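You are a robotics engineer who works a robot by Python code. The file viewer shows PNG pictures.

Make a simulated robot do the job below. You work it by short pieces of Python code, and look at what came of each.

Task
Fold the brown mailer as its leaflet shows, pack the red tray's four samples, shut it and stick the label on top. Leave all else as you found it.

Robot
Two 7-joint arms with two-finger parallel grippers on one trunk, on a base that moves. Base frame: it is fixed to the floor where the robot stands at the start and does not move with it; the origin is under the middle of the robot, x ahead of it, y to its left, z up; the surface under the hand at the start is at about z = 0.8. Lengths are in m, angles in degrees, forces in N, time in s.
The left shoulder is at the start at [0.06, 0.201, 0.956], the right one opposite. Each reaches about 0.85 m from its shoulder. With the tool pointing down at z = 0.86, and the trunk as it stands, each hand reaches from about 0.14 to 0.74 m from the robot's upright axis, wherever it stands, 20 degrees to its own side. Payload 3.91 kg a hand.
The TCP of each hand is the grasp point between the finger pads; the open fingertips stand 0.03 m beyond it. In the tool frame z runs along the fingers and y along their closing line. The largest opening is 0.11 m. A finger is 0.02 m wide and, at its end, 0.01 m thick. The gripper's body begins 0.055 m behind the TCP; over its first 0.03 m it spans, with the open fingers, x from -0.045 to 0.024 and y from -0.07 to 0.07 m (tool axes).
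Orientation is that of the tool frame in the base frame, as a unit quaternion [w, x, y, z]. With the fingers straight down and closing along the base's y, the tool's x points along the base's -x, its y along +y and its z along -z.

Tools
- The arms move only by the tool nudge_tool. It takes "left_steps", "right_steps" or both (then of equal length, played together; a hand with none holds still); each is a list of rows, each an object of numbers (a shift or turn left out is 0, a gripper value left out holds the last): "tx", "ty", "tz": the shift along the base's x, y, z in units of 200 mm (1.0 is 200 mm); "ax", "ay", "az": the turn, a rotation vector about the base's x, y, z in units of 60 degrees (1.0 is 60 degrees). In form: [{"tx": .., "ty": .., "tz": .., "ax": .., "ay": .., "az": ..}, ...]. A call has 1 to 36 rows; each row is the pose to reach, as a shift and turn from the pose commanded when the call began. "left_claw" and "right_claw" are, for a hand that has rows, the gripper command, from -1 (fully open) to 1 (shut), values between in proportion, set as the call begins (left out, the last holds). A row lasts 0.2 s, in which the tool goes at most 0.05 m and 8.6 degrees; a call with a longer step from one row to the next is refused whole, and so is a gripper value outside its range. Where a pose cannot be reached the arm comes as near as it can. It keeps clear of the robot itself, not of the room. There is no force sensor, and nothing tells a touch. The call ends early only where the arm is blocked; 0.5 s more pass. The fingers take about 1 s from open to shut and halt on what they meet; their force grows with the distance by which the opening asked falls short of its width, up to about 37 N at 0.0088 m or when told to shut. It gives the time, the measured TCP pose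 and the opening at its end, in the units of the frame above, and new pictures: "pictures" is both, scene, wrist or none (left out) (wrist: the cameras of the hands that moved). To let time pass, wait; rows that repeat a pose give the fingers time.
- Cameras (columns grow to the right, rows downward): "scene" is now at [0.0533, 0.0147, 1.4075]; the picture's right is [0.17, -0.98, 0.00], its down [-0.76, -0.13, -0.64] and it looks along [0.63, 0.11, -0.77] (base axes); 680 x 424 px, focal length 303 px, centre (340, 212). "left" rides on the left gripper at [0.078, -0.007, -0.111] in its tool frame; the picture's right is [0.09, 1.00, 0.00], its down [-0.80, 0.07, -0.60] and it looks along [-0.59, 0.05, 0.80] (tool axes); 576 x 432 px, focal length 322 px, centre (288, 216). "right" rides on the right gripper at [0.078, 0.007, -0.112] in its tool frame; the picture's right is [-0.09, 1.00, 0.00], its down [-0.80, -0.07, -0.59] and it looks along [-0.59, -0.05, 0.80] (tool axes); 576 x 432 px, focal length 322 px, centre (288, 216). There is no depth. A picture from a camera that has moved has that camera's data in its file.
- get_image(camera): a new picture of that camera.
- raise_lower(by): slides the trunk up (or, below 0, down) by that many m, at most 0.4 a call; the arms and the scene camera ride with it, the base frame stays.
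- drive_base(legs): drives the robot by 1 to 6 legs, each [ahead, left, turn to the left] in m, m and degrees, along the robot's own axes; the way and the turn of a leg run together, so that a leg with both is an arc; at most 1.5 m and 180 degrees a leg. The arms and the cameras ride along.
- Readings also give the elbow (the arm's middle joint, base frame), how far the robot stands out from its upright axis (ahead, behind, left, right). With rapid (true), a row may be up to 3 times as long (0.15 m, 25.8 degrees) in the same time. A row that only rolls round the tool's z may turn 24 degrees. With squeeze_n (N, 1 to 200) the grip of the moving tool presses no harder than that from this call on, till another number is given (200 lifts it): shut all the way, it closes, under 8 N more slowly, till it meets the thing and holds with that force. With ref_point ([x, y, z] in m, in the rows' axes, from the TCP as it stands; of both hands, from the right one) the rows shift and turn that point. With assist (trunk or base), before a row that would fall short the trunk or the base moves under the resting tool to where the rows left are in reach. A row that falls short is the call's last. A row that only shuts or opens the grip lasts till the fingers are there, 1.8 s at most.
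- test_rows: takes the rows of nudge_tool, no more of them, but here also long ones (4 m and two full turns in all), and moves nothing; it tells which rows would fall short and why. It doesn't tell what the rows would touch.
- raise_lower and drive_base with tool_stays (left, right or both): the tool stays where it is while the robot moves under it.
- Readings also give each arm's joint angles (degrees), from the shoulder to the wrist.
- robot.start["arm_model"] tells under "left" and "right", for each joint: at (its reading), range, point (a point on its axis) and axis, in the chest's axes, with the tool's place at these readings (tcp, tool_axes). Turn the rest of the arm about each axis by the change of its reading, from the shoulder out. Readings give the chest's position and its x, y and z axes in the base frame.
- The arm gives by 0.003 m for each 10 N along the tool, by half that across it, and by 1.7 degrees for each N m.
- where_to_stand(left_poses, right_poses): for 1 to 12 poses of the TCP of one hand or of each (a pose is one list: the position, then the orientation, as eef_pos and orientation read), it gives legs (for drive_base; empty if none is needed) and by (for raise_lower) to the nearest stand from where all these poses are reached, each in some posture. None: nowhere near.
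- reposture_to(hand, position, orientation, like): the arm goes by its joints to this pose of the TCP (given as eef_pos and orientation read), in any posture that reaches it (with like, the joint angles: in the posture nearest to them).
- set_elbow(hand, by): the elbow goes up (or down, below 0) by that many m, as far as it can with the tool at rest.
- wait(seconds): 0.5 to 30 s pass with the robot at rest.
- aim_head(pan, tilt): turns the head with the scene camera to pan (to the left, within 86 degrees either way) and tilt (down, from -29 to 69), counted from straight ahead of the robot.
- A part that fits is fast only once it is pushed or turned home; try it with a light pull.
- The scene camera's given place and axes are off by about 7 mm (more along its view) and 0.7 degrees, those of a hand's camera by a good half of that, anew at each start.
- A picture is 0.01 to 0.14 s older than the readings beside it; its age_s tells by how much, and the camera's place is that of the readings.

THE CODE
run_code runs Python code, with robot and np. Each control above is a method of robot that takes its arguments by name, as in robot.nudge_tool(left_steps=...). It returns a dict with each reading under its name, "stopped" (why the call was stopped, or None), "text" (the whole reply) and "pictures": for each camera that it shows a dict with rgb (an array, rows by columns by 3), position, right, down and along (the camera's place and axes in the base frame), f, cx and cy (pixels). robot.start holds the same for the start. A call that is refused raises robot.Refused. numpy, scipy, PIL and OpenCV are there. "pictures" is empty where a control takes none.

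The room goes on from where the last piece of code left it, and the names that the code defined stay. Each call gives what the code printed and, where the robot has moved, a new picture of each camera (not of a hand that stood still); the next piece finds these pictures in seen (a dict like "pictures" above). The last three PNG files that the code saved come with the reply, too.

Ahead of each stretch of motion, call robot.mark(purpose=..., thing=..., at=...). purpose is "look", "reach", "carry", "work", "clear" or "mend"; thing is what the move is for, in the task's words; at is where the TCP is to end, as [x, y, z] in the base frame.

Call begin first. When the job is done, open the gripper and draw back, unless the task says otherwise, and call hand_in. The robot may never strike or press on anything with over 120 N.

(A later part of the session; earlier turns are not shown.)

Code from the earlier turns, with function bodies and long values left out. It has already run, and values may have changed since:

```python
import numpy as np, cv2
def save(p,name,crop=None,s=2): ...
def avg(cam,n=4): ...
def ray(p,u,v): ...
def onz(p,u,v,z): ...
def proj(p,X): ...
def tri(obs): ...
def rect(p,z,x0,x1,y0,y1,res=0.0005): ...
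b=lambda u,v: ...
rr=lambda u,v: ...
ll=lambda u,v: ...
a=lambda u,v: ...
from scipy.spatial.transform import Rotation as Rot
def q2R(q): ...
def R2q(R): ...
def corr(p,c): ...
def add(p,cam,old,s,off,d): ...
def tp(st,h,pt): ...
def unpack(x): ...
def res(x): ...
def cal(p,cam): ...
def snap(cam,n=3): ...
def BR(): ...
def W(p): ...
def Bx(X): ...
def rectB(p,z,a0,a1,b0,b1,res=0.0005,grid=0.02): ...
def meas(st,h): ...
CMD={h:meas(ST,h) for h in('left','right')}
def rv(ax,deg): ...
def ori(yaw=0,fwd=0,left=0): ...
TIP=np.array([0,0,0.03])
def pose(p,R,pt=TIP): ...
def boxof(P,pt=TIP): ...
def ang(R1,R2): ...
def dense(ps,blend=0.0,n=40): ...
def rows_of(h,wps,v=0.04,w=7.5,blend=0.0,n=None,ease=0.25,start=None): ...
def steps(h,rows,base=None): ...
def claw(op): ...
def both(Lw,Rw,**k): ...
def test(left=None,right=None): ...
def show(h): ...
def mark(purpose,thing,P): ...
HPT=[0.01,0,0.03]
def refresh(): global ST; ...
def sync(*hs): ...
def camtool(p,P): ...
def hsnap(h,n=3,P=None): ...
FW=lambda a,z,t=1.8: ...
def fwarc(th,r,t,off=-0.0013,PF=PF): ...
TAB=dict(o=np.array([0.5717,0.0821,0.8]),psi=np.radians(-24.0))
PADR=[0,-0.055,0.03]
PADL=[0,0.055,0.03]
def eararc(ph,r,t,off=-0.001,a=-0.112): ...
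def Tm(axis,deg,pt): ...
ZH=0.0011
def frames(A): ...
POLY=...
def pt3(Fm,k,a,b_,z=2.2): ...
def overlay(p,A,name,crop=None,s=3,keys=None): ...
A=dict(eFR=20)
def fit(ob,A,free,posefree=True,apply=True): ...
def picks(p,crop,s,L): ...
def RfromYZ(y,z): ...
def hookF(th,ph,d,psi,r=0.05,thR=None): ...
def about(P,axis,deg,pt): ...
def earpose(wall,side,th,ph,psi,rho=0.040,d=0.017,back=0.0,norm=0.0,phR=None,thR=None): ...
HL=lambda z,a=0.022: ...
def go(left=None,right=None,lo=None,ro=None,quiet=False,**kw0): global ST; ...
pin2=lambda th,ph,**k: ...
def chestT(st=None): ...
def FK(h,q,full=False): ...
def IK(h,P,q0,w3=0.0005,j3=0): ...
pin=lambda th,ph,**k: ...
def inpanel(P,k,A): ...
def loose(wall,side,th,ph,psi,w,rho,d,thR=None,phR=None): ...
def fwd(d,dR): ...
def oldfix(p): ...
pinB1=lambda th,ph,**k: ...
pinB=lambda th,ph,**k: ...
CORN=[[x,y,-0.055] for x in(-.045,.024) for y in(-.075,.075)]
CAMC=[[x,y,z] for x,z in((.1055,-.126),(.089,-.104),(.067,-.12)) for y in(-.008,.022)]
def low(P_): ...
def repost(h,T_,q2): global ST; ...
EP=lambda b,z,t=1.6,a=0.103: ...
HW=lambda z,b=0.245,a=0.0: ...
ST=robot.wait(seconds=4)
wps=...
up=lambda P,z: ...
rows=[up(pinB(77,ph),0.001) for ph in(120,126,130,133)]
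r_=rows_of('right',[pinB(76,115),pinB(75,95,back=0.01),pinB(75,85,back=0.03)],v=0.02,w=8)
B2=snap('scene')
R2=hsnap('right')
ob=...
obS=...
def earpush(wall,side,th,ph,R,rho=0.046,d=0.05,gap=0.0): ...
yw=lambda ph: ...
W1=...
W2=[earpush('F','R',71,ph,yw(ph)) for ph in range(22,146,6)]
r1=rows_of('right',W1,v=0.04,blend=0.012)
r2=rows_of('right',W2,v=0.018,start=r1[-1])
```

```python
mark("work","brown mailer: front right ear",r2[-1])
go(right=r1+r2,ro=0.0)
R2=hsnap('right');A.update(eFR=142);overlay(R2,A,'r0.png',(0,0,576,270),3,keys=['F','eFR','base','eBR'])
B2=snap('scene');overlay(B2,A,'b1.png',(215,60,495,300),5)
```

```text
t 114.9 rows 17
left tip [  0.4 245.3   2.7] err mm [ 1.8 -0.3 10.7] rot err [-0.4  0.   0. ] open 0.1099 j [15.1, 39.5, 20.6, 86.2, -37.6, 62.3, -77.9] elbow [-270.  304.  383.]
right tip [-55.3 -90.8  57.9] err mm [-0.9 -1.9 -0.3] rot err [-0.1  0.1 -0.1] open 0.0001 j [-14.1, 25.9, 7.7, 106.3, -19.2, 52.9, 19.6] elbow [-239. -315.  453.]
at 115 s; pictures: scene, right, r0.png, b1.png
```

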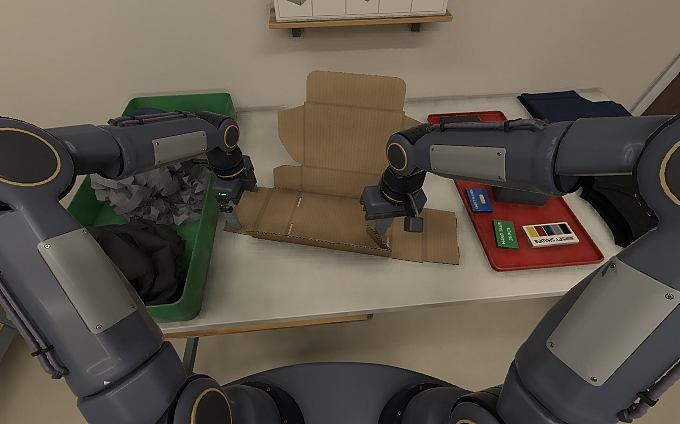

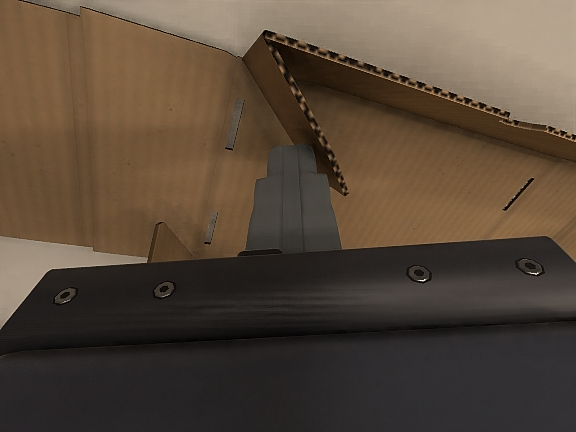

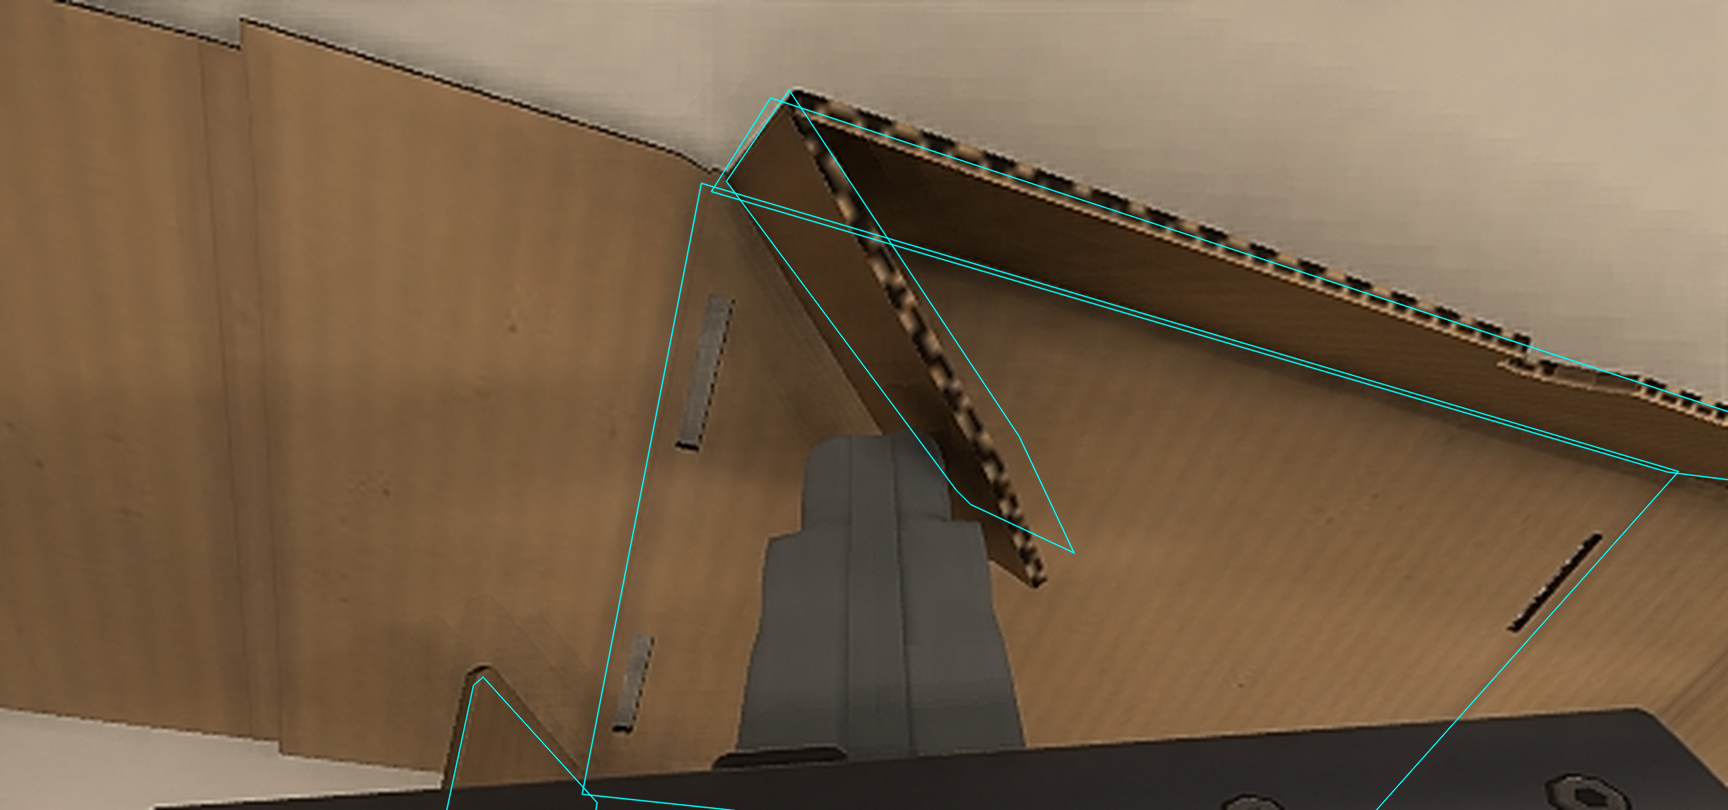

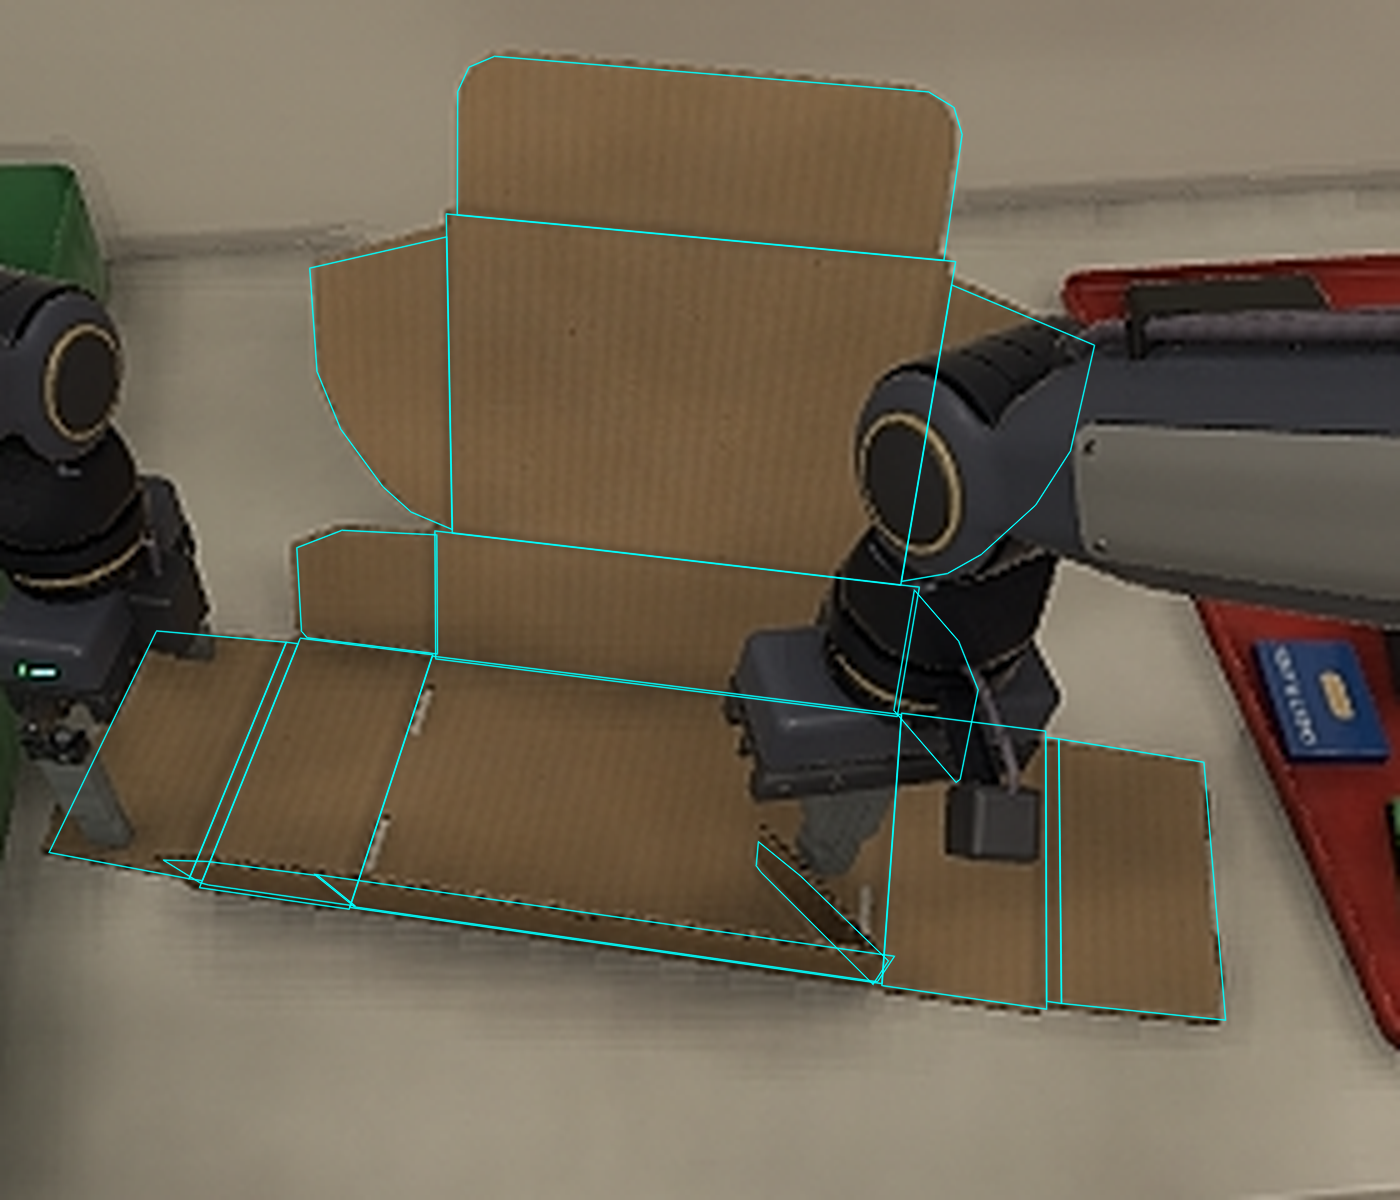

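```python
HR=lambda z,a=0.012,b=-0.072:pose([a,b,z],ori(0,0,0))
Ra=rows_of('right',[pose([-0.02,-0.092,0.06],ori(12,0,4)),HR(0.055,0.014,-0.08)],v=0.025,blend=0.008)
Rb=rows_of('right',[HR(0.02),HR(-0.007)],v=0.022,start=Ra[-1])
def oB(ph): 
    t=np.clip(ph/135,0,1);return ori(-90+50*max(0,t-0.3)/0.7,np.clip(ph/55,0,1)*16,-(31-19*max(0,t-0.3)/0.7))
Lw=[HW(0.025),pose([0.08,0.228,0.04],ori(-90,0,-20)),pose([0.13,0.218,0.038],oB(0)),earpush('B','L',69,0,oB(0),rho=0.036,d=0.06,gap=0.018)]
La=rows_of('left',Lw,v=0.035,blend=0.012)
Lb=rows_of('left',[earpush('B','L',70,ph,oB(ph),rho=0.036+0.008*ph/140,d=0.06-0.008*ph/140,gap=0.006*max(0,1-ph/60)) for ph in range(0,141,5)],v=0.02,start=La[-1])
print(len(Ra),len(Rb),len(La),len(Lb))
Rall=Ra+Rb;Lall=[CMD['left']]*len(Ra)+La+Lb;Rall=Rall+[Rall[-1]]*(len(Lall)-len(Rall));test(Lall,Rall)
def inlid(P_,pts,A):
    M=np.linalg.inv(frames(A)['lid']);return np.array([(M@np.r_[Bx(P_[0]+P_[1]@np.array(c)),1])[:3]*1000 for c in pts]).round()
for P_ in Lb[::2]: print((boxof(P_)[0]*1000).round(),low(P_),inlid(P_,[[-.045,.075,-.055],[-.045,-.075,-.055]],A).tolist())
```

```text
4 4 8 12
every row is in reach
[111. 180.  28.] (np.float64(0.088), np.float64(0.097)) [[229.0, 185.0, -58.0], [183.0, 185.0, 84.0]]
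[ 86. 181.  38.] (np.float64(0.091), np.float64(0.106)) [[235.0, 190.0, -18.0], [174.0, 181.0, 119.0]]
[ 59. 167.  50.] (np.float64(0.096), np.float64(0.117)) [[239.0, 185.0, 21.0], [169.0, 152.0, 150.0]]
[ 44. 143.  57.] (np.float64(0.114), np.float64(0.134)) [[238.0, 171.0, 32.0], [183.0, 106.0, 155.0]]
[ 42. 115.  60.] (np.float64(0.125), np.float64(0.147)) [[236.0, 153.0, 32.0], [195.0, 59.0, 141.0]]
[50. 93. 58.] (np.float64(0.128), np.float64(0.153)) [[234.0, 141.0, 26.0], [202.0, 26.0, 117.0]]
at 115 s; pictures: scene
```

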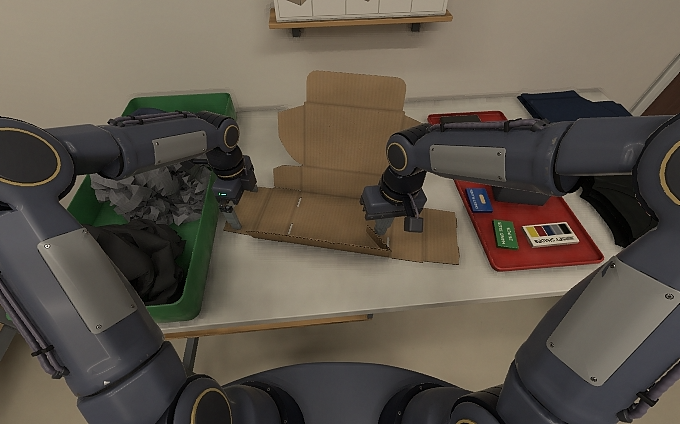

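```python
import inspect
print(A)
show('left');show('right')
print(ST['text'])
```

```text
{'eFR': 142, 'F': 68.35952293351723, 'eBR': 65.5912180711967, 'B': 68.17811931614351, 'lid': 3.958565381067492}
left tip [  0.4 245.3   2.7] err mm [ 1.8 -0.3 10.7] rot err [-0.4  0.   0. ] open 0.1099 j [15.1, 39.5, 20.6, 86.2, -37.6, 62.3, -77.9] elbow [-270.  304.  383.]
right tip [-55.3 -90.8  57.9] err mm [-0.9 -1.9 -0.3] rot err [-0.1  0.1 -0.1] open 0.0001 j [-14.1, 25.9, 7.7, 106.3, -19.2, 52.9, 19.6] elbow [-239. -315.  453.]
time: 114.9
left_eef_pos: [0.7314, 0.2684, 0.8327]
left_orientation: [0.001, 0.901, 0.434, -0.003]
left_opening: 0.1099
left_joint angles: [15.1, 39.5, 20.6, 86.2, -37.6, 62.3, -77.9]
left_elbow: [0.556, 0.4828, 1.1834]
right_eef_pos: [0.4758, 0.0367, 0.8876]
right_orientation: [0.034, 0.139, 0.988, 0.06]
right_opening: 0.0001
right_joint angles: [-14.1, 25.9, 7.7, 106.3, -19.2, 52.9, 19.6]
right_elbow: [0.1945, -0.021, 1.2532]
right joints allow a turn about the tool's z of: [220.0, -230.0]
trunk travel left (down, up): [-0.4, 0.19]
robot x, y, heading: [0.1538, 0.3151, -29.9]
stands out: [0.597, 0.287, 0.418, 0.342]
chest position: [0.1532, 0.3173, 0.956]
chest axes: [[0.869, -0.4948, -0.0007], [0.4948, 0.869, 0.0003], [0.0004, -0.0006, 1.0]]
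head pan, tilt: [0.0, 52.1]
at 115 s; pictures: none, as the robot has not moved
```

```python
def pw(P):
    p,R=boxof(P);z=R[:,2];y=R[:,1]
    return (p*1000).round(1),'z',z.round(2),'y',y.round(2),'low',low(P)
for nm in ['Ra','Rb','La','Lb']:
    print(nm)
    for P in globals()[nm]: print('  ',*pw(P))
print(TIP,PADR,PADL,HPT,CORN,CAMC,ZH)
s=snap('scene');save(s,'s.png',None,2);overlay(s,A,'o.png',(215,60,495,300),5)
```

```text
Ra
   [-39.4 -90.3  59. ] z [ 0.    0.11 -0.99] y [-0.31  0.95  0.1 ] low (np.float64(0.135), np.float64(0.188))
   [-18.3 -91.1  59.6] z [ 0.    0.07 -1.  ] y [-0.2   0.98  0.06] low (np.float64(0.139), np.float64(0.192))
   [  0.8 -84.7  56.9] z [ 0.    0.03 -1.  ] y [-0.08  1.    0.03] low (np.float64(0.14), np.float64(0.19))
   [ 14. -80.  55.] z [-0.  0. -1.] y [0. 1. 0.] low (np.float64(0.14), np.float64(0.189))
Rb
   [ 13.3 -77.1  42.4] z [-0.  0. -1.] y [0. 1. 0.] low (np.float64(0.127), np.float64(0.176))
   [ 12.2 -73.   24.4] z [-0.  0. -1.] y [0. 1. 0.] low (np.float64(0.109), np.float64(0.158))
   [ 12. -72.   6.] z [ 0.  0. -1.] y [0. 1. 0.] low (np.float64(0.091), np.float64(0.14))
   [ 12. -72.  -7.] z [ 0.  0. -1.] y [0. 1. 0.] low (np.float64(0.078), np.float64(0.127))
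La
   [ -0.6 245.3   9.4] z [ 0.  0. -1.] y [ 1. -0.  0.] low (np.float64(0.094), np.float64(0.143))
   [ 11.2 242.6  26.9] z [ 0.   -0.05 -1.  ] y [ 1.  0. -0.] low (np.float64(0.111), np.float64(0.156))
   [ 38.3 236.8  31.7] z [-0.   -0.17 -0.99] y [ 1.  0. -0.] low (np.float64(0.112), np.float64(0.149))
   [ 65.4 231.   37. ] z [ 0.   -0.28 -0.96] y [1. 0. 0.] low (np.float64(0.112), np.float64(0.141))
   [ 94.2 225.1  39.3] z [-0.   -0.39 -0.92] y [ 1.  0. -0.] low (np.float64(0.108), np.float64(0.128))
   [123.6 218.   37.9] z [-0.   -0.5  -0.87] y [ 1.  0. -0.] low (np.float64(0.1), np.float64(0.11))
   [124.3 195.7  29.7] z [-0.   -0.52 -0.86] y [ 1.  0. -0.] low (np.float64(0.09), np.float64(0.099))
   [120.2 179.8  23.9] z [-0.   -0.52 -0.86] y [ 1.  0. -0.] low (np.float64(0.084), np.float64(0.093))
Lb
   [111.1 179.8  27.6] z [ 0.   -0.52 -0.86] y [ 1.  0. -0.] low (np.float64(0.088), np.float64(0.097))
   [ 99.8 181.4  32.4] z [ 0.05 -0.51 -0.86] y [1.   0.02 0.04] low (np.float64(0.09), np.float64(0.101))
   [ 85.5 180.8  38.5] z [ 0.12 -0.51 -0.85] y [0.99 0.06 0.1 ] low (np.float64(0.091), np.float64(0.106))
   [ 70.3 175.4  45. ] z [ 0.2  -0.5  -0.84] y [0.98 0.1  0.17] low (np.float64(0.091), np.float64(0.11))
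   [ 59.3 167.4  49.7] z [ 0.26 -0.46 -0.85] y [0.96 0.22 0.18] low (np.float64(0.096), np.float64(0.117))
   [ 50.1 156.4  53.9] z [ 0.28 -0.42 -0.86] y [0.93 0.33 0.14] low (np.float64(0.105), np.float64(0.126))
   [ 43.9 143.4  57.1] z [ 0.28 -0.38 -0.88] y [0.9  0.43 0.1 ] low (np.float64(0.114), np.float64(0.134))
   [ 41.  129.1  59. ] z [ 0.28 -0.33 -0.9 ] y [0.84 0.53 0.06] low (np.float64(0.121), np.float64(0.142))
   [ 41.8 114.5  59.6] z [ 0.28 -0.28 -0.92] y [0.78 0.63 0.04] low (np.float64(0.125), np.float64(0.147))
   [ 45.5 102.   59. ] z [ 0.28 -0.24 -0.93] y [0.7  0.71 0.02] low (np.float64(0.128), np.float64(0.151))
   [50.3 93.1 57.9] z [ 0.28 -0.21 -0.94] y [0.64 0.77 0.02] low (np.float64(0.128), np.float64(0.153))
   [55.5 86.3 56.5] z [ 0.28 -0.2  -0.94] y [0.62 0.79 0.01] low (np.float64(0.127), np.float64(0.152))
[0.   0.   0.03] [0, -0.055, 0.03] [0, 0.055, 0.03] [0.01, 0, 0.03] [[-0.045, -0.075, -0.055], [-0.045, 0.075, -0.055], [0.024, -0.075, -0.055], [0.024, 0.075, -0.055]] [[0.1055, -0.008, -0.126], [0.1055, 0.022, -0.126], [0.089, -0.008, -0.104], [0.089, 0.022, -0.104], [0.067, -0.008, -0.12], [0.067, 0.022, -0.12]] 0.0011
at 115 s; pictures: s.png, o.png
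```

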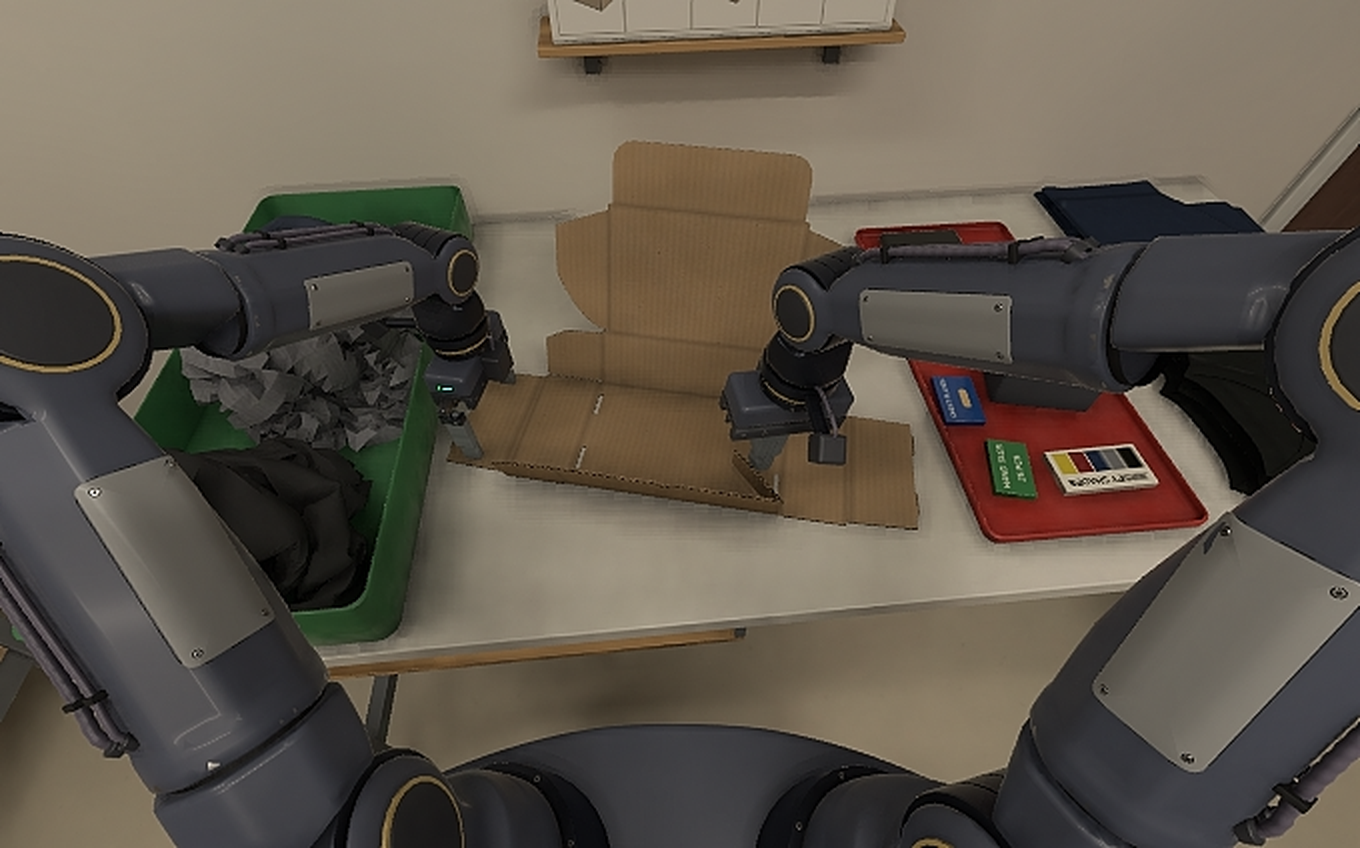

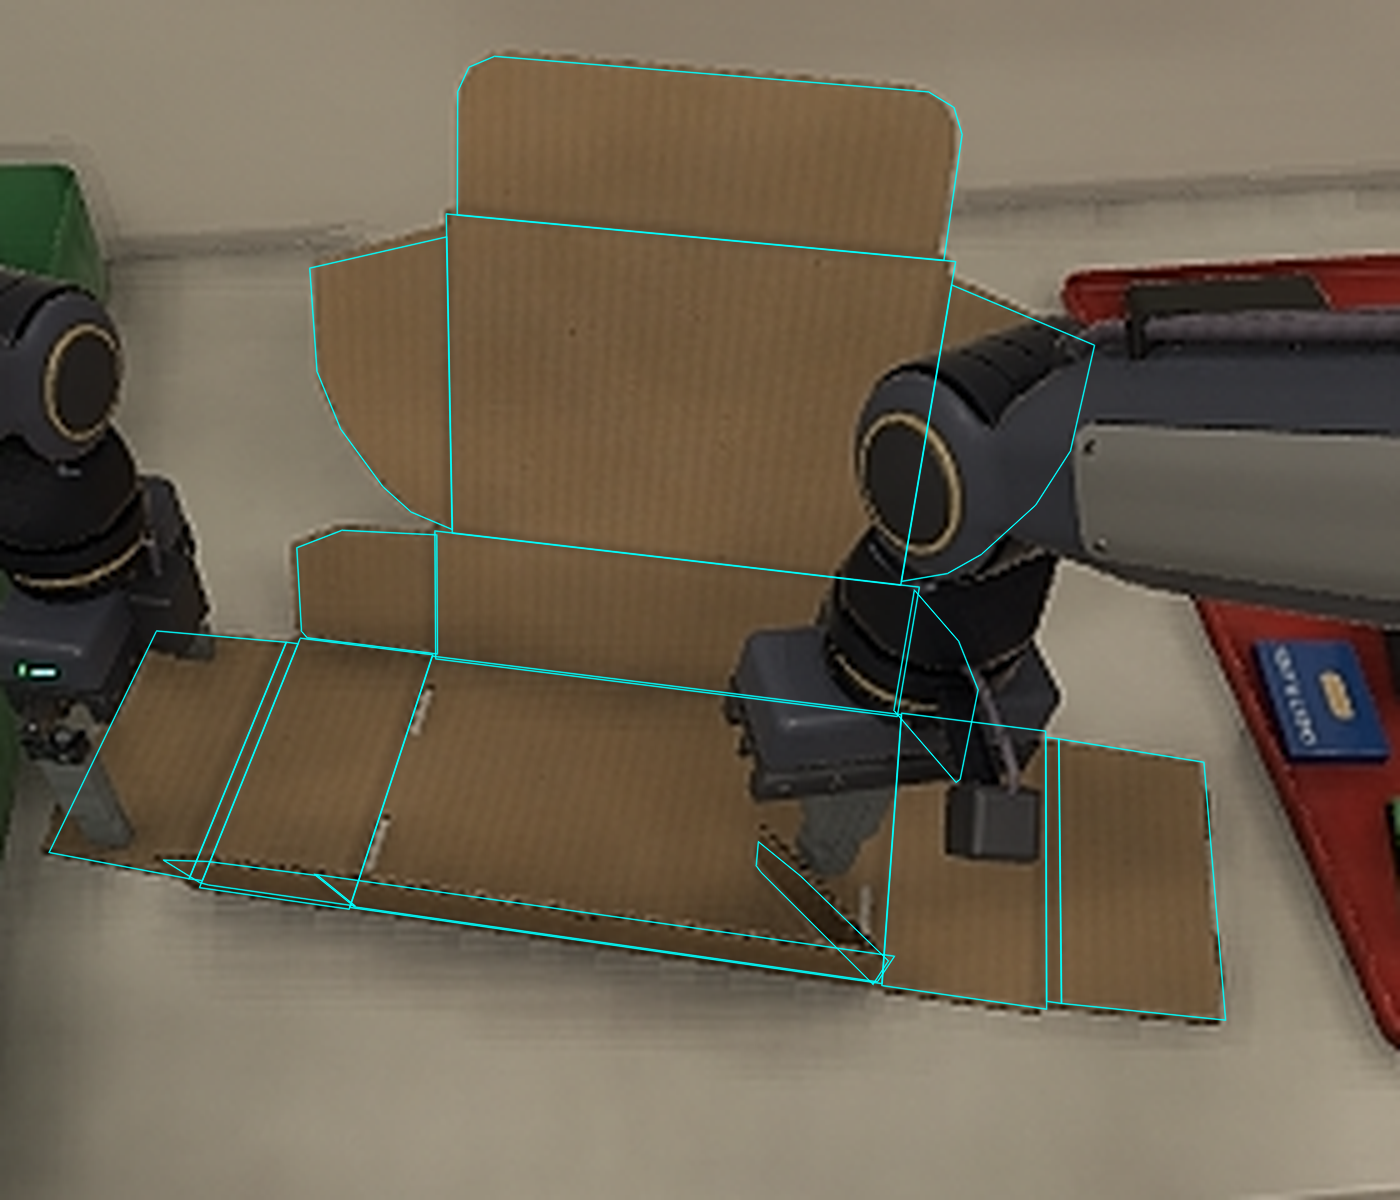

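```python
from matplotlib.path import Path as _P
```

```text
Traceback (most recent call last):
  File "code67", line 1, in <module>
    from matplotlib.path import Path as _P
ModuleNotFoundError: No module named 'matplotlib'
at 115 s; pictures: none, as the robot has not moved
```

```python
print({k:np.round(np.array(v)*1000).astype(int).tolist() for k,v in POLY.items()})
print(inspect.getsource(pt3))
print(TAB)
def _samples(P_,d=0.004):
    P_=np.array(P_,float)[:,:2];lo=P_.min(0);hi=P_.max(0)
    G=np.stack(np.meshgrid(np.arange(lo[0],hi[0],d),np.arange(lo[1],hi[1],d)),-1).reshape(-1,2)
    c=(P_*1e5).astype(np.float32)
    G=np.array([g for g in G if cv2.pointPolygonTest(c,(float(g[0]*1e5),float(g[1]*1e5)),False)>=0]).reshape(-1,2)
    E=[np.linspace(P_[i],P_[(i+1)%len(P_)],max(2,int(np.linalg.norm(P_[i]-P_[(i+1)%len(P_)])/0.002))) for i in range(len(P_))]
    return np.concatenate([G]+E)
SAMP={k:_samples(v) for k,v in POLY.items()}
def cloud(A,keys=None):
    Fm=frames(A);out={}
    for k,S in SAMP.items():
        if keys and k not in keys: continue
        out[k]=(np.c_[S,np.full(len(S),ZH),np.ones(len(S))]@Fm[k].T)[:,:3]
    return out
def sdbox(X,lo,hi):
    lo=np.array(lo);hi=np.array(hi);q=np.abs(X-(lo+hi)/2)-(hi-lo)/2
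    return np.linalg.norm(np.maximum(q,0),axis=1)+np.minimum(q.max(1),0)
def handsd(X,w,h):
    s=1 if h=='right' else -1;o={}
    th=0.010+0.012*np.clip((0.0-X[:,2])/0.055,0,1)
    q=np.c_[np.abs(X[:,0])-0.01,np.abs(np.abs(X[:,1])-w/2-th/2)-th/2,np.abs(X[:,2]+0.0125)-0.0425]
    o['fing']=np.linalg.norm(np.maximum(q,0),axis=1)+np.minimum(q.max(1),0)
    o['body']=sdbox(X,[-0.045,-0.072,-0.125],[0.026,0.072,-0.055])
    o['cam']=sdbox(X,[0.06,s*0.007-0.018,-0.14],[0.106,s*0.007+0.018,-0.10])
    q=np.c_[np.hypot(X[:,0],X[:,1])-0.048,np.abs(X[:,2]+0.21)-0.09]
    o['wrist']=np.linalg.norm(np.maximum(q,0),axis=1)+np.minimum(q.max(1),0)
    return o
def TW(p): return np.asarray(p,float)@Rot.from_rotvec([0,0,TAB['psi']]).as_matrix().T+TAB['o']
def TT(X): return (np.asarray(X,float)-TAB['o'])@Rot.from_rotvec([0,0,TAB['psi']]).as_matrix()
BINP=TW(np.array([[a,b,z] for a in np.arange(-0.19,0.45,0.005) for b,z in((0.30,0.08),(0.30,0.04),(0.32,0.08),(0.35,0.08),(0.38,0.09),(0.42,0.1))]))
def clr(h,P,w,A,keys=None,thr=0.015,bin_=True):
    C={k:W(v) for k,v in cloud(A,keys).items()}
    if bin_: C['bin']=BINP
    out=[]
    for k,X in C.items():
        for part,d in handsd((X-P[0])@P[1],w,h).items():
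            if d.min()<thr: out.append('%s-%s %.0f'%(part,k,d.min()*1000))
    return out
for P in La[3:]: print(pw(P)[0],clr('left',P,0,A))
for P,ph in zip(Lb,np.linspace(0,140,len(Lb))): print(pw(P)[0],clr('left',P,0,A,keys=['lid','fL','B','SL','tuck'],thr=0.03))
```

```text
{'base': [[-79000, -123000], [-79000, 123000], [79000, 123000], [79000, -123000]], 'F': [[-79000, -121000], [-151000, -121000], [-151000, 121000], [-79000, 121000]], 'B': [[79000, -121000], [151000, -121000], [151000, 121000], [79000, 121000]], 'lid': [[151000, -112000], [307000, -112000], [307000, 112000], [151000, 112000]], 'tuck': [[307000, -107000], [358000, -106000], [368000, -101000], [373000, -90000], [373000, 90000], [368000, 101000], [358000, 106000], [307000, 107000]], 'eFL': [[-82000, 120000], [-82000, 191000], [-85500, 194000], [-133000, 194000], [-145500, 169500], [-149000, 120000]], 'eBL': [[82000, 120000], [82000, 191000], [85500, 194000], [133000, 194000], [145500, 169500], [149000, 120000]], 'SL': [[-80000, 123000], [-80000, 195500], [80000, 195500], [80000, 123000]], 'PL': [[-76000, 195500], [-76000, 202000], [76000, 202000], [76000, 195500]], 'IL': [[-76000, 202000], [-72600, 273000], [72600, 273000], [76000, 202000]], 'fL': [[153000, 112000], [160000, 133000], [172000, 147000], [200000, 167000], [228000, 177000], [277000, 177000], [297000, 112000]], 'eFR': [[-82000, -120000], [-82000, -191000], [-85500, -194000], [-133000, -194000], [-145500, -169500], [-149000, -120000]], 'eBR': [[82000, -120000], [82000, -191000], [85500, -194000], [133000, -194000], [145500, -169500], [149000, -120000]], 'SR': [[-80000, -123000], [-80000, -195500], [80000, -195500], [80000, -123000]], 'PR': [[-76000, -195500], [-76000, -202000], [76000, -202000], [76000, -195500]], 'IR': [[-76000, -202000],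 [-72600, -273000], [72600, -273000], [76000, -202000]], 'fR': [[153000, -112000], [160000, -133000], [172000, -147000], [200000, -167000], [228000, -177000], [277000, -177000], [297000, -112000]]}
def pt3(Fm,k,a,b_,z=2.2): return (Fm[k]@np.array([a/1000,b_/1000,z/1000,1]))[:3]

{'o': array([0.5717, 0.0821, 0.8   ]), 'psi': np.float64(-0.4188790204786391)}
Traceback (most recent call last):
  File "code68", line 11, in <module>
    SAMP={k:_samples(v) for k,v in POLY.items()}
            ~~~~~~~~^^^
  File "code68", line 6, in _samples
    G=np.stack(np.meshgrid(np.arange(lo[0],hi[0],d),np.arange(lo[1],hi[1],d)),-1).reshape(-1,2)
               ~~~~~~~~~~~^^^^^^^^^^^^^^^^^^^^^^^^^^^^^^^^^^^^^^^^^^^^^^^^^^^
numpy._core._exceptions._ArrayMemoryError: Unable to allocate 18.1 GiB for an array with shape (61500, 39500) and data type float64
at 115 s; pictures: none, as the robot has not moved
```

```python
def _samples(P_,d=0.004):
    P_=np.array(P_,float)[:,:2]/1000;lo=P_.min(0);hi=P_.max(0)
    G=np.stack(np.meshgrid(np.arange(lo[0],hi[0],d),np.arange(lo[1],hi[1],d)),-1).reshape(-1,2)
    c=(P_*1e5).astype(np.float32)
    G=np.array([g for g in G if cv2.pointPolygonTest(c,(float(g[0]*1e5),float(g[1]*1e5)),False)>=0]).reshape(-1,2)
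    E=[np.linspace(P_[i],P_[(i+1)%len(P_)],max(2,int(np.linalg.norm(P_[i]-P_[(i+1)%len(P_)])/0.002))) for i in range(len(P_))]
    return np.concatenate([G]+E)
SAMP={k:_samples(v) for k,v in POLY.items()}
def cloud(A,keys=None):
    Fm=frames(A);out={}
    for k,S in SAMP.items():
        if keys and k not in keys: continue
        out[k]=(np.c_[S,np.full(len(S),ZH),np.ones(len(S))]@Fm[k].T)[:,:3]
    return out
def sdbox(X,lo,hi):
    lo=np.array(lo);hi=np.array(hi);q=np.abs(X-(lo+hi)/2)-(hi-lo)/2
    return np.linalg.norm(np.maximum(q,0),axis=1)+np.minimum(q.max(1),0)
def handsd(X,w,h):
    s=1 if h=='right' else -1;o={}
    th=0.010+0.012*np.clip((0.0-X[:,2])/0.055,0,1)
    q=np.c_[np.abs(X[:,0])-0.01,np.abs(np.abs(X[:,1])-w/2-th/2)-th/2,np.abs(X[:,2]+0.0125)-0.0425]
    o['fing']=np.linalg.norm(np.maximum(q,0),axis=1)+np.minimum(q.max(1),0)
    o['body']=sdbox(X,[-0.045,-0.072,-0.125],[0.026,0.072,-0.055])
    o['cam']=sdbox(X,[0.06,s*0.007-0.018,-0.14],[0.106,s*0.007+0.018,-0.10])
    q=np.c_[np.hypot(X[:,0],X[:,1])-0.048,np.abs(X[:,2]+0.21)-0.09]
    o['wrist']=np.linalg.norm(np.maximum(q,0),axis=1)+np.minimum(q.max(1),0)
    return o
def TW(p): return np.asarray(p,float)@Rot.from_rotvec([0,0,TAB['psi']]).as_matrix().T+TAB['o']
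def TT(X): return (np.asarray(X,float)-TAB['o'])@Rot.from_rotvec([0,0,TAB['psi']]).as_matrix()
BINP=TW(np.array([[a,b,z] for a in np.arange(-0.19,0.45,0.005) for b,z in((0.30,0.08),(0.30,0.04),(0.32,0.08),(0.35,0.08),(0.38,0.09),(0.42,0.1))]))
def clr(h,P,w,A,keys=None,thr=0.015,bin_=True):
    C={k:W(v) for k,v in cloud(A,keys).items()}
    if bin_: C['bin']=BINP
    out=[]
    for k,X in C.items():
        for part,d in handsd((X-P[0])@P[1],w,h).items():
            if d.min()<thr: out.append('%s-%s %.0f'%(part,k,d.min()*1000))
    return out
for P in La[3:]: print(pw(P)[0],clr('left',P,0,A))
for P,ph in zip(Lb,np.linspace(0,140,len(Lb))): print(pw(P)[0],clr('left',P,0,A,keys=['lid','fL','B','SL','tuck'],thr=0.03))
```

```text
[ 65.4 231.   37. ] []
[ 94.2 225.1  39.3] []
[123.6 218.   37.9] []
[124.3 195.7  29.7] ['cam-bin 9']
[120.2 179.8  23.9] ['fing-eBL 10', 'body-fL 15', 'cam-bin 1']
[111.1 179.8  27.6] ['body-fL 14', 'cam-bin 4']
[ 99.8 181.4  32.4] ['fing-SL 28', 'body-fL 14', 'cam-bin 9']
[ 85.5 180.8  38.5] ['body-fL 12', 'cam-bin 14']
[ 70.3 175.4  45. ] ['body-fL 13', 'cam-bin 18']
[ 59.3 167.4  49.7] ['body-fL 24', 'cam-bin 23']
[ 50.1 156.4  53.9] ['body-fL 30']
[ 43.9 143.4  57.1] []
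[ 41.  129.1  59. ] []
[ 41.8 114.5  59.6] []
[ 45.5 102.   59. ] []
[50.3 93.1 57.9] ['body-fL 27']
[55.5 86.3 56.5] ['body-fL 22']
at 115 s; pictures: none, as the robot has not moved
```

```python
def mind(h,P,w,C):
    X=(C-P[0])@P[1];return min(d.min() for d in handsd(X,w,h).values())
Cx=np.concatenate([W(v) for v in cloud(A,['lid','fL','tuck']).values()])[::2]
res=[]
for yaw in(-110,-100,-90,-80):
  for lean in(-18,-22,-26,-30):
    for fwd in(-8,0,8):
      for rho in(0.04,0.048,0.054):
        for d in(0.055,0.06):
            P=earpush('B','L',68.2,0,ori(yaw,fwd,lean),rho=rho,d=d,gap=0.008)
            P2=earpush('B','L',68.2,20,ori(yaw,fwd,lean),rho=rho,d=d)
            res.append((min(mind('left',P,0,Cx),mind('left',P2,0,Cx)),mind('left',P,0,BINP),yaw,lean,fwd,rho,d))
res.sort(key=lambda r:-min(r[0],r[1]))
for r in res[:15]: print(np.round(r,3))
```

```text
[  0.013   0.015 -80.    -30.      8.      0.048   0.06 ]
[  0.013   0.011 -80.    -30.      0.      0.04    0.06 ]
[  0.011   0.021 -80.    -30.      8.      0.054   0.06 ]
[  0.01    0.013 -80.    -30.     -8.      0.04    0.06 ]
[  0.01    0.018 -80.    -30.      0.      0.048   0.06 ]
[  0.009   0.018 -80.    -26.      8.      0.04    0.06 ]
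[  0.009   0.014 -90.    -30.      8.      0.048   0.06 ]
[  0.009   0.01  -90.    -30.      0.      0.04    0.06 ]
[  0.011   0.008 -80.    -30.      8.      0.04    0.055]
[  0.008   0.012 -90.    -30.     -8.      0.04    0.06 ]
[  0.015   0.008 -80.    -30.      8.      0.04    0.06 ]
[  0.008   0.013 -80.    -30.      0.      0.04    0.055]
[  0.008   0.024 -80.    -30.      0.      0.054   0.06 ]
[  0.008   0.018 -90.    -30.      0.      0.048   0.06 ]
[  0.008   0.015 -80.    -30.      8.      0.048   0.055]
at 115 s; pictures: none, as the robot has not moved
```

```python
def oBL(ph):
    return ori(np.interp(ph,[0,45,140],[-80,-80,-38]),np.interp(ph,[0,45,140],[8,14,16]),np.interp(ph,[0,45,140],[-30,-30,-12]))
phs=np.arange(0,139,3.0)
arc=[earpush('B','L',68.2,ph,oBL(ph),rho=0.049,d=np.interp(ph,[0,138],[0.060,0.056])) for ph in phs]
pre=earpush('B','L',68.2,0,oBL(0),rho=0.049,d=0.06,gap=0.008)
pp,_=boxof(pre)
wps=[HW(0.012),pose([0.02,0.243,0.045],ori(-88,1,-6)),pose(pp+[0.002,0.04,0.014],ori(-81,7,-27)),pre]
La=rows_of('left',wps,blend=0.015,v=0.035);Lb=rows_of('left',arc,start=pre,v=0.02,w=7)
for P in La: print(pw(P)[0],clr('left',P,0.03,A,thr=0.02))
for ph,P in list(zip(phs,arc))[::3]: print(ph,pw(P)[0],clr('left',P,0,dict(A,eBL=ph),thr=0.02))
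print(len(La),len(Lb))
nR=len(Ra)
print([clr('right',P,0.06,dict(A,eFR=70),thr=0.02) for P in Rb])
test(La+Lb)
```

```text
[  1.7 245.2  11.3] ['fing-IL 10']
[ 17.1 243.1  38.2] []
[ 45.  236.8  46.9] []
[ 75.2 229.4  49.6] []
[105.2 221.9  52.4] ['fing-eBL 19']
[115.2 198.7  46.4] ['fing-eBL -2']
[114.2 179.8  39.8] ['fing-eBL -4', 'body-fL 12', 'cam-bin 16']
0.0 [106.8 179.8  42.8] ['fing-eBL -5', 'body-fL 13', 'cam-bin 19']
9.0 [ 99.4 180.7  45.7] ['fing-eBL -4', 'body-fL 16']
18.0 [ 91.7 180.4  48.8] ['fing-eBL -2', 'body-fL 19']
27.0 [ 83.9 178.9  51.9] ['fing-eBL -1']
36.0 [ 76.1 176.2  55. ] ['fing-eBL -0']
45.0 [ 68.6 172.   58. ] ['fing-eBL 1']
54.0 [ 61.6 166.4  60.8] ['fing-eBL 1']
63.0 [ 55.4 159.7  63.3] ['fing-eBL 1']
72.0 [ 50.3 151.9  65.3] ['fing-eBL 1']
81.0 [ 46.4 143.2  66.9] ['fing-eBL 2']
90.0 [ 43.9 134.   67.9] ['fing-eBL 2']
99.0 [ 42.8 124.3  68.3] ['fing-eBL 2']
108.0 [ 43.3 114.6  68.2] ['fing-eBL 1']
117.0 [ 45.2 105.   67.4] ['fing-eBL 2']
126.0 [48.6 96.  66. ] ['fing-eBL 2']
135.0 [53.4 87.6 64.1] ['fing-eBL 2']
7 10
[[], [], ['fing-base 5', 'body-eBR 12', 'fing-SR 12'], ['fing-base -5', 'body-eFR 19', 'body-eBR -1', 'fing-SR 11']]
every row is in reach
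at 115 s; pictures: scene
```

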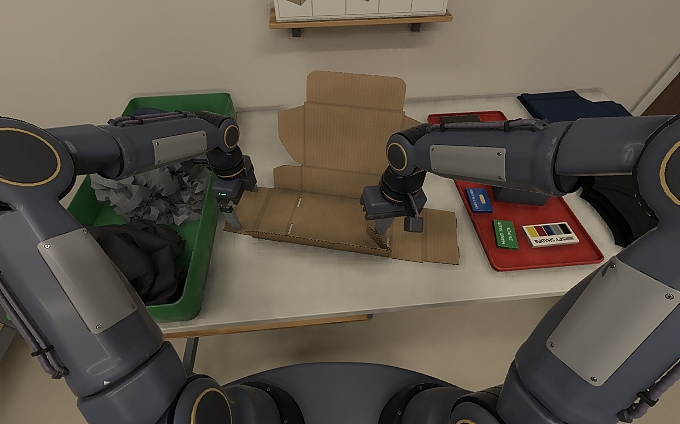

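```python
phs=np.arange(-6,139,3.0)
arc=[earpush('B','L',68.2,ph,oBL(ph),rho=0.048,d=np.interp(ph,[0,138],[0.060,0.056])) for ph in phs]
pre=earpush('B','L',68.2,0,oBL(0),rho=0.048,d=0.06,gap=0.013)
pp,_=boxof(pre)
wps=[HW(0.012),pose([0.02,0.243,0.045],ori(-88,1,-6)),pose(pp+[0.004,0.045,0.012],ori(-81,7,-25)),pre]
La=rows_of('left',wps,blend=0.015,v=0.033);Lb=rows_of('left',arc,start=pre,v=0.02,w=7)
for P in La[-4:]: print(pw(P)[0],clr('left',P,0.0,A,thr=0.02))
print(len(La),len(Lb))
mark('clear','front right ear',Ra[-1])
go(right=Ra,quiet=True)
mark('work','back left ear',Lb[-1])
go(La+Lb,Rb,lo=0,ro=0.06)
s=snap('scene');A['eFR']=70;overlay(s,dict(A,eBL=138),'o.png',(215,60,495,300),5)
```

```text
[ 93.4 229.8  47.5] []
[119.1 220.2  47.5] ['fing-eBL 19']
[119.9 195.7  41.2] ['fing-eBL 10']
[118.5 179.8  37. ] ['fing-eBL 5', 'body-fL 12', 'cam-bin 13']
8 11
t 120.5 rows 19
left tip [55.1 85.8 63.8] err mm [0.2 0.7 1.4] rot err [-0.2 -0.5 -0. ] open 0.0001 j [-4.2, 35.9, 13.8, 89.6, -23.8, 44.7, -18.4] elbow [-271.  240.  419.]
right tip [ 10.7 -71.4   2.3] err mm [-1.3  0.6  9.3] rot err [0.  0.  0.1] open 0.0589 j [-19.0, 42.6, 0.4, 91.3, -23.6, 55.3, 43.1] elbow [-178. -246.  417.]
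at 120 s; pictures: scene, right, left, o.png
```

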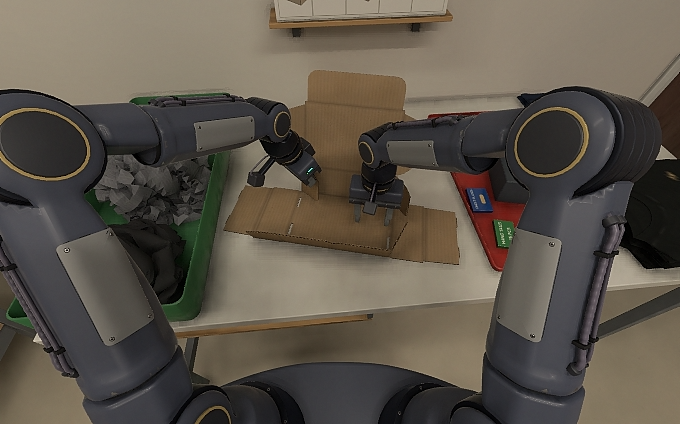

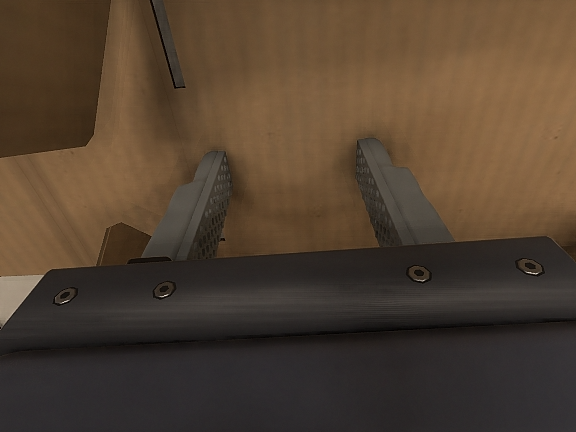

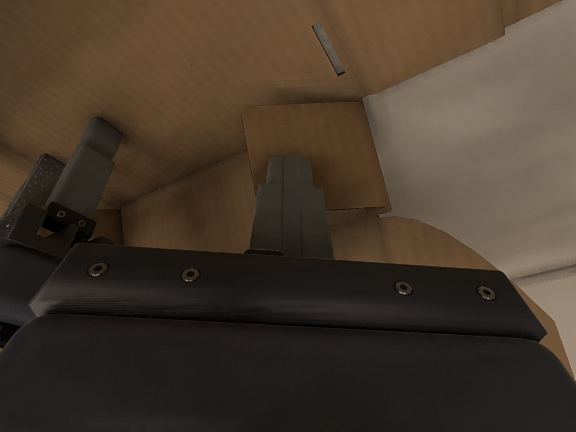

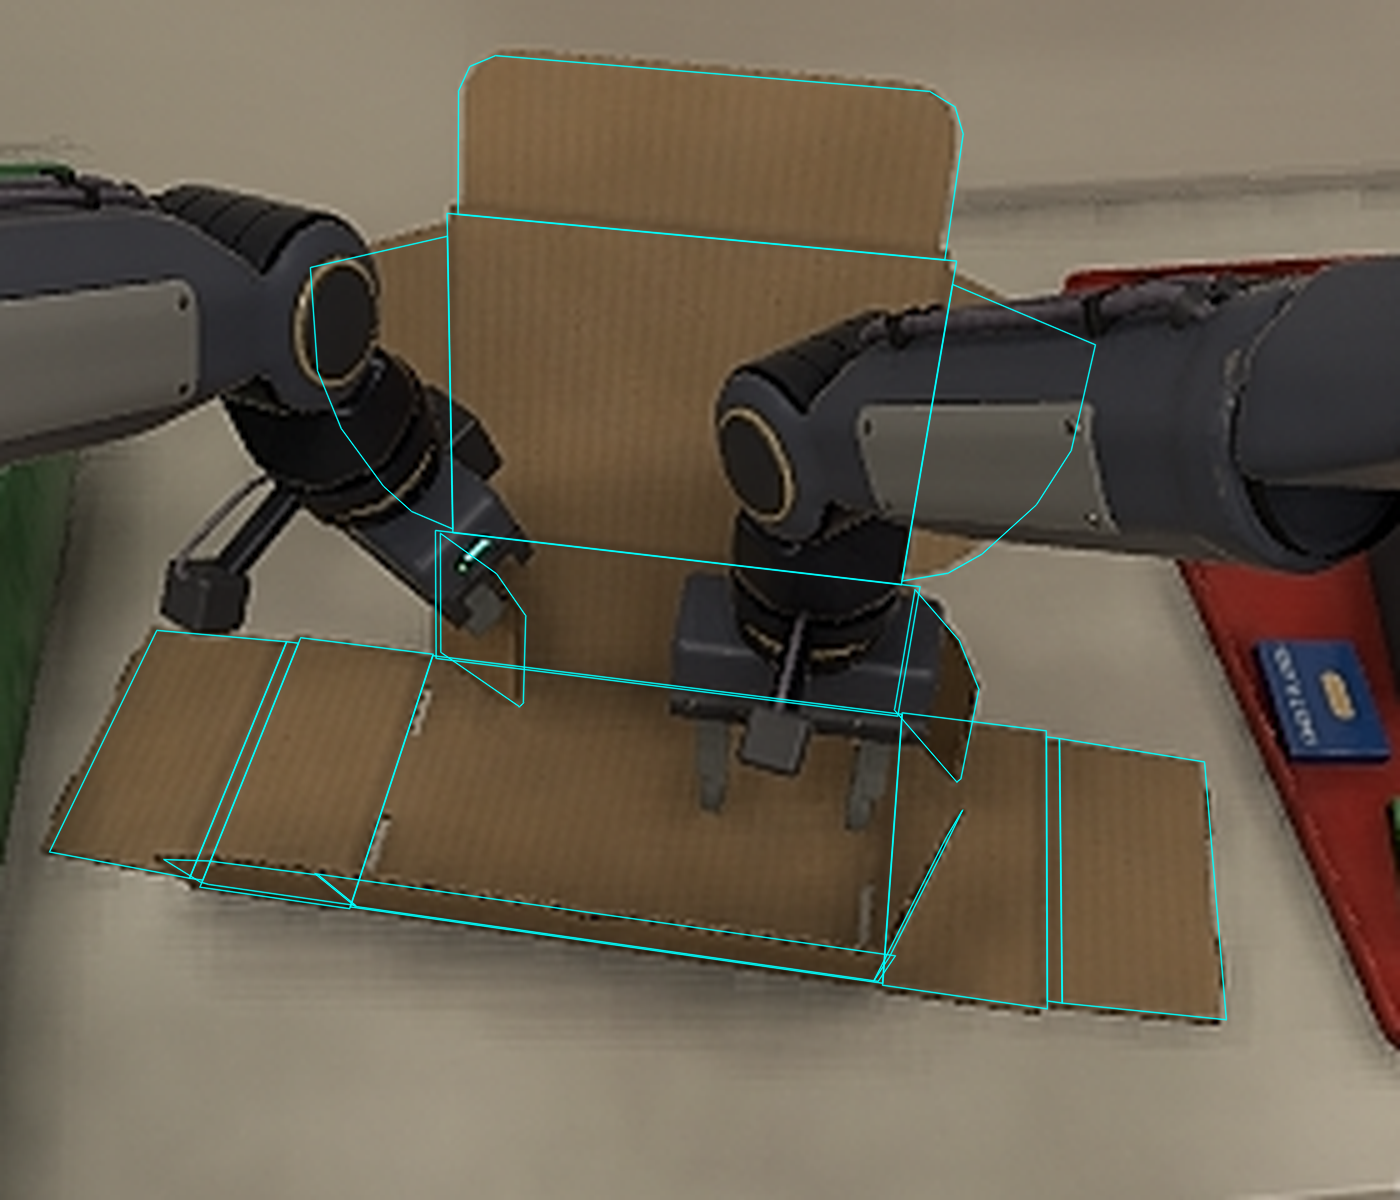

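```python
A['eBL']=66;A['F']=68.5
oFL=lambda ph:ori(12-0.25*max(ph,0),0,-8)
phs=np.arange(-14,138,3.0)
arc=[earpush('F','L',70,ph,oFL(ph),rho=0.046,d=0.053) for ph in phs]
pre=earpush('F','L',68.5,0,oFL(0),rho=0.046,d=0.056,gap=0.016)
pp,_=boxof(pre)
wps=[pose([0.02,0.100,0.072],ori(-30,12,-10)),pose([-0.03,0.15,0.088],ori(-12,5,-8)),pose([pp[0]-0.004,pp[1]+0.018,0.082],ori(10,0,-8)),pre]
La=rows_of('left',wps,blend=0.02,v=0.035);Lb=rows_of('left',arc,start=pre,v=0.021,w=7)
for P in La: print(pw(P)[0],clr('left',P,0.0,A,thr=0.02))
for ph,P in list(zip(phs,arc))[::4]: print(ph,pw(P)[0],clr('left',P,0,dict(A,eFL=max(ph,0)),thr=0.02))
print(len(La),len(Lb))
test(La+Lb)
q=ST['left_joint angles']
for P in (La+Lb)[::3]:
    q,e=IK('left',P,q,j3=13);print(np.round(q),round(e,4))
```

```text
[41.2 91.  66.2] []
[ 22.2 100.9  71.5] []
[  2.4 117.7  77.6] []
[-16.4 136.6  83.6] []
[-39.1 153.6  87. ] []
[-69.5 168.1  85.5] []
[-100.3  182.    83.6] []
[-123.5  189.7   73.9] ['fing-eFL 19']
[-123.7  181.9   49.8] ['fing-eFL 10']
[-122.4  175.8   33.4] ['fing-eFL 8']
-14.0 [-116.3  168.7   36.5] ['fing-eFL 1']
-2.0 [-108.1  172.3   39.5] ['fing-eFL -5']
10.0 [-98.6 174.3  42.9] ['fing-eFL -5']
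22.0 [-88.6 174.3  46.6] ['fing-eFL -4']
34.0 [-78.5 172.1  50.2] ['fing-eFL -2']
46.0 [-68.7 167.5  53.8] ['fing-eFL -1']
58.0 [-59.9 160.5  57. ] ['fing-eFL 0']
70.0 [-52.5 151.4  59.7] ['fing-eFL 1']
82.0 [-47.2 140.5  61.6] ['fing-eFL 2']
94.0 [-44.3 128.3  62.7] ['fing-eFL 2']
106.0 [-44.  115.8  62.8] ['fing-eFL 2']
118.0 [-45.4 105.7  62.3] ['fing-eFL 2']
130.0 [-48.6  95.8  61.1] ['fing-eFL 2']
10 9
every row is in reach
[ -5.  35.  13.  90. -23.  47. -16.] 0.0
[ -1.  27.  13.  94. -21.  57.  -2.] 0.0
[  6.  17.  13. 106. -18.  61.  11.] 0.0
[  8.  19.  13. 113. -21.  52.  21.] 0.0
[  6.  23.  13. 104. -20.  57.  14.] 0.0
[ -0.  29.  13.  96. -20.  61.   4.] 0.0
[ -6.  30.  13.  98. -21.  59.  -1.] 0.0
at 120 s; pictures: scene
```

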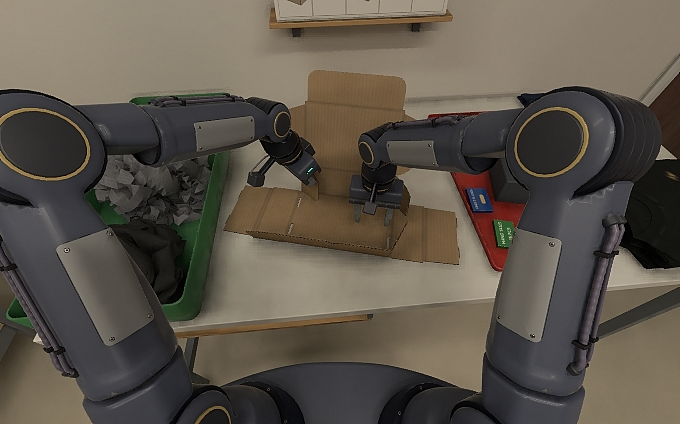

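```python
arc=[earpush('F','L',70,ph,oFL(ph),rho=0.046,d=0.053) for ph in np.linspace(-14,137,50)]
Lb=rows_of('left',arc,start=pre,v=0.02,w=7)
mark('work','front left ear',Lb[-1])
go(La+Lb)
s=snap('scene');overlay(s,dict(A,eFL=135),'o.png',(215,60,495,300),5)
```

```text
t 124.6 rows 19
left tip [-51.6  91.7  61. ] err mm [-0.2  1.5  0.9] rot err [ 0.2 -0.6  0.1] open 0.0001 j [-8.5, 29.2, 10.3, 98.8, -19.4, 58.3, -2.1] elbow [-305.  236.  443.]
right tip [ 10.7 -71.4   2.3] err mm [-1.3  0.6  9.3] rot err [-0.1 -0.   0.1] open 0.059 j [-19.0, 42.6, 0.4, 91.3, -23.6, 55.3, 43.2] elbow [-178. -246.  417.]
at 125 s; pictures: scene, left, o.png
```

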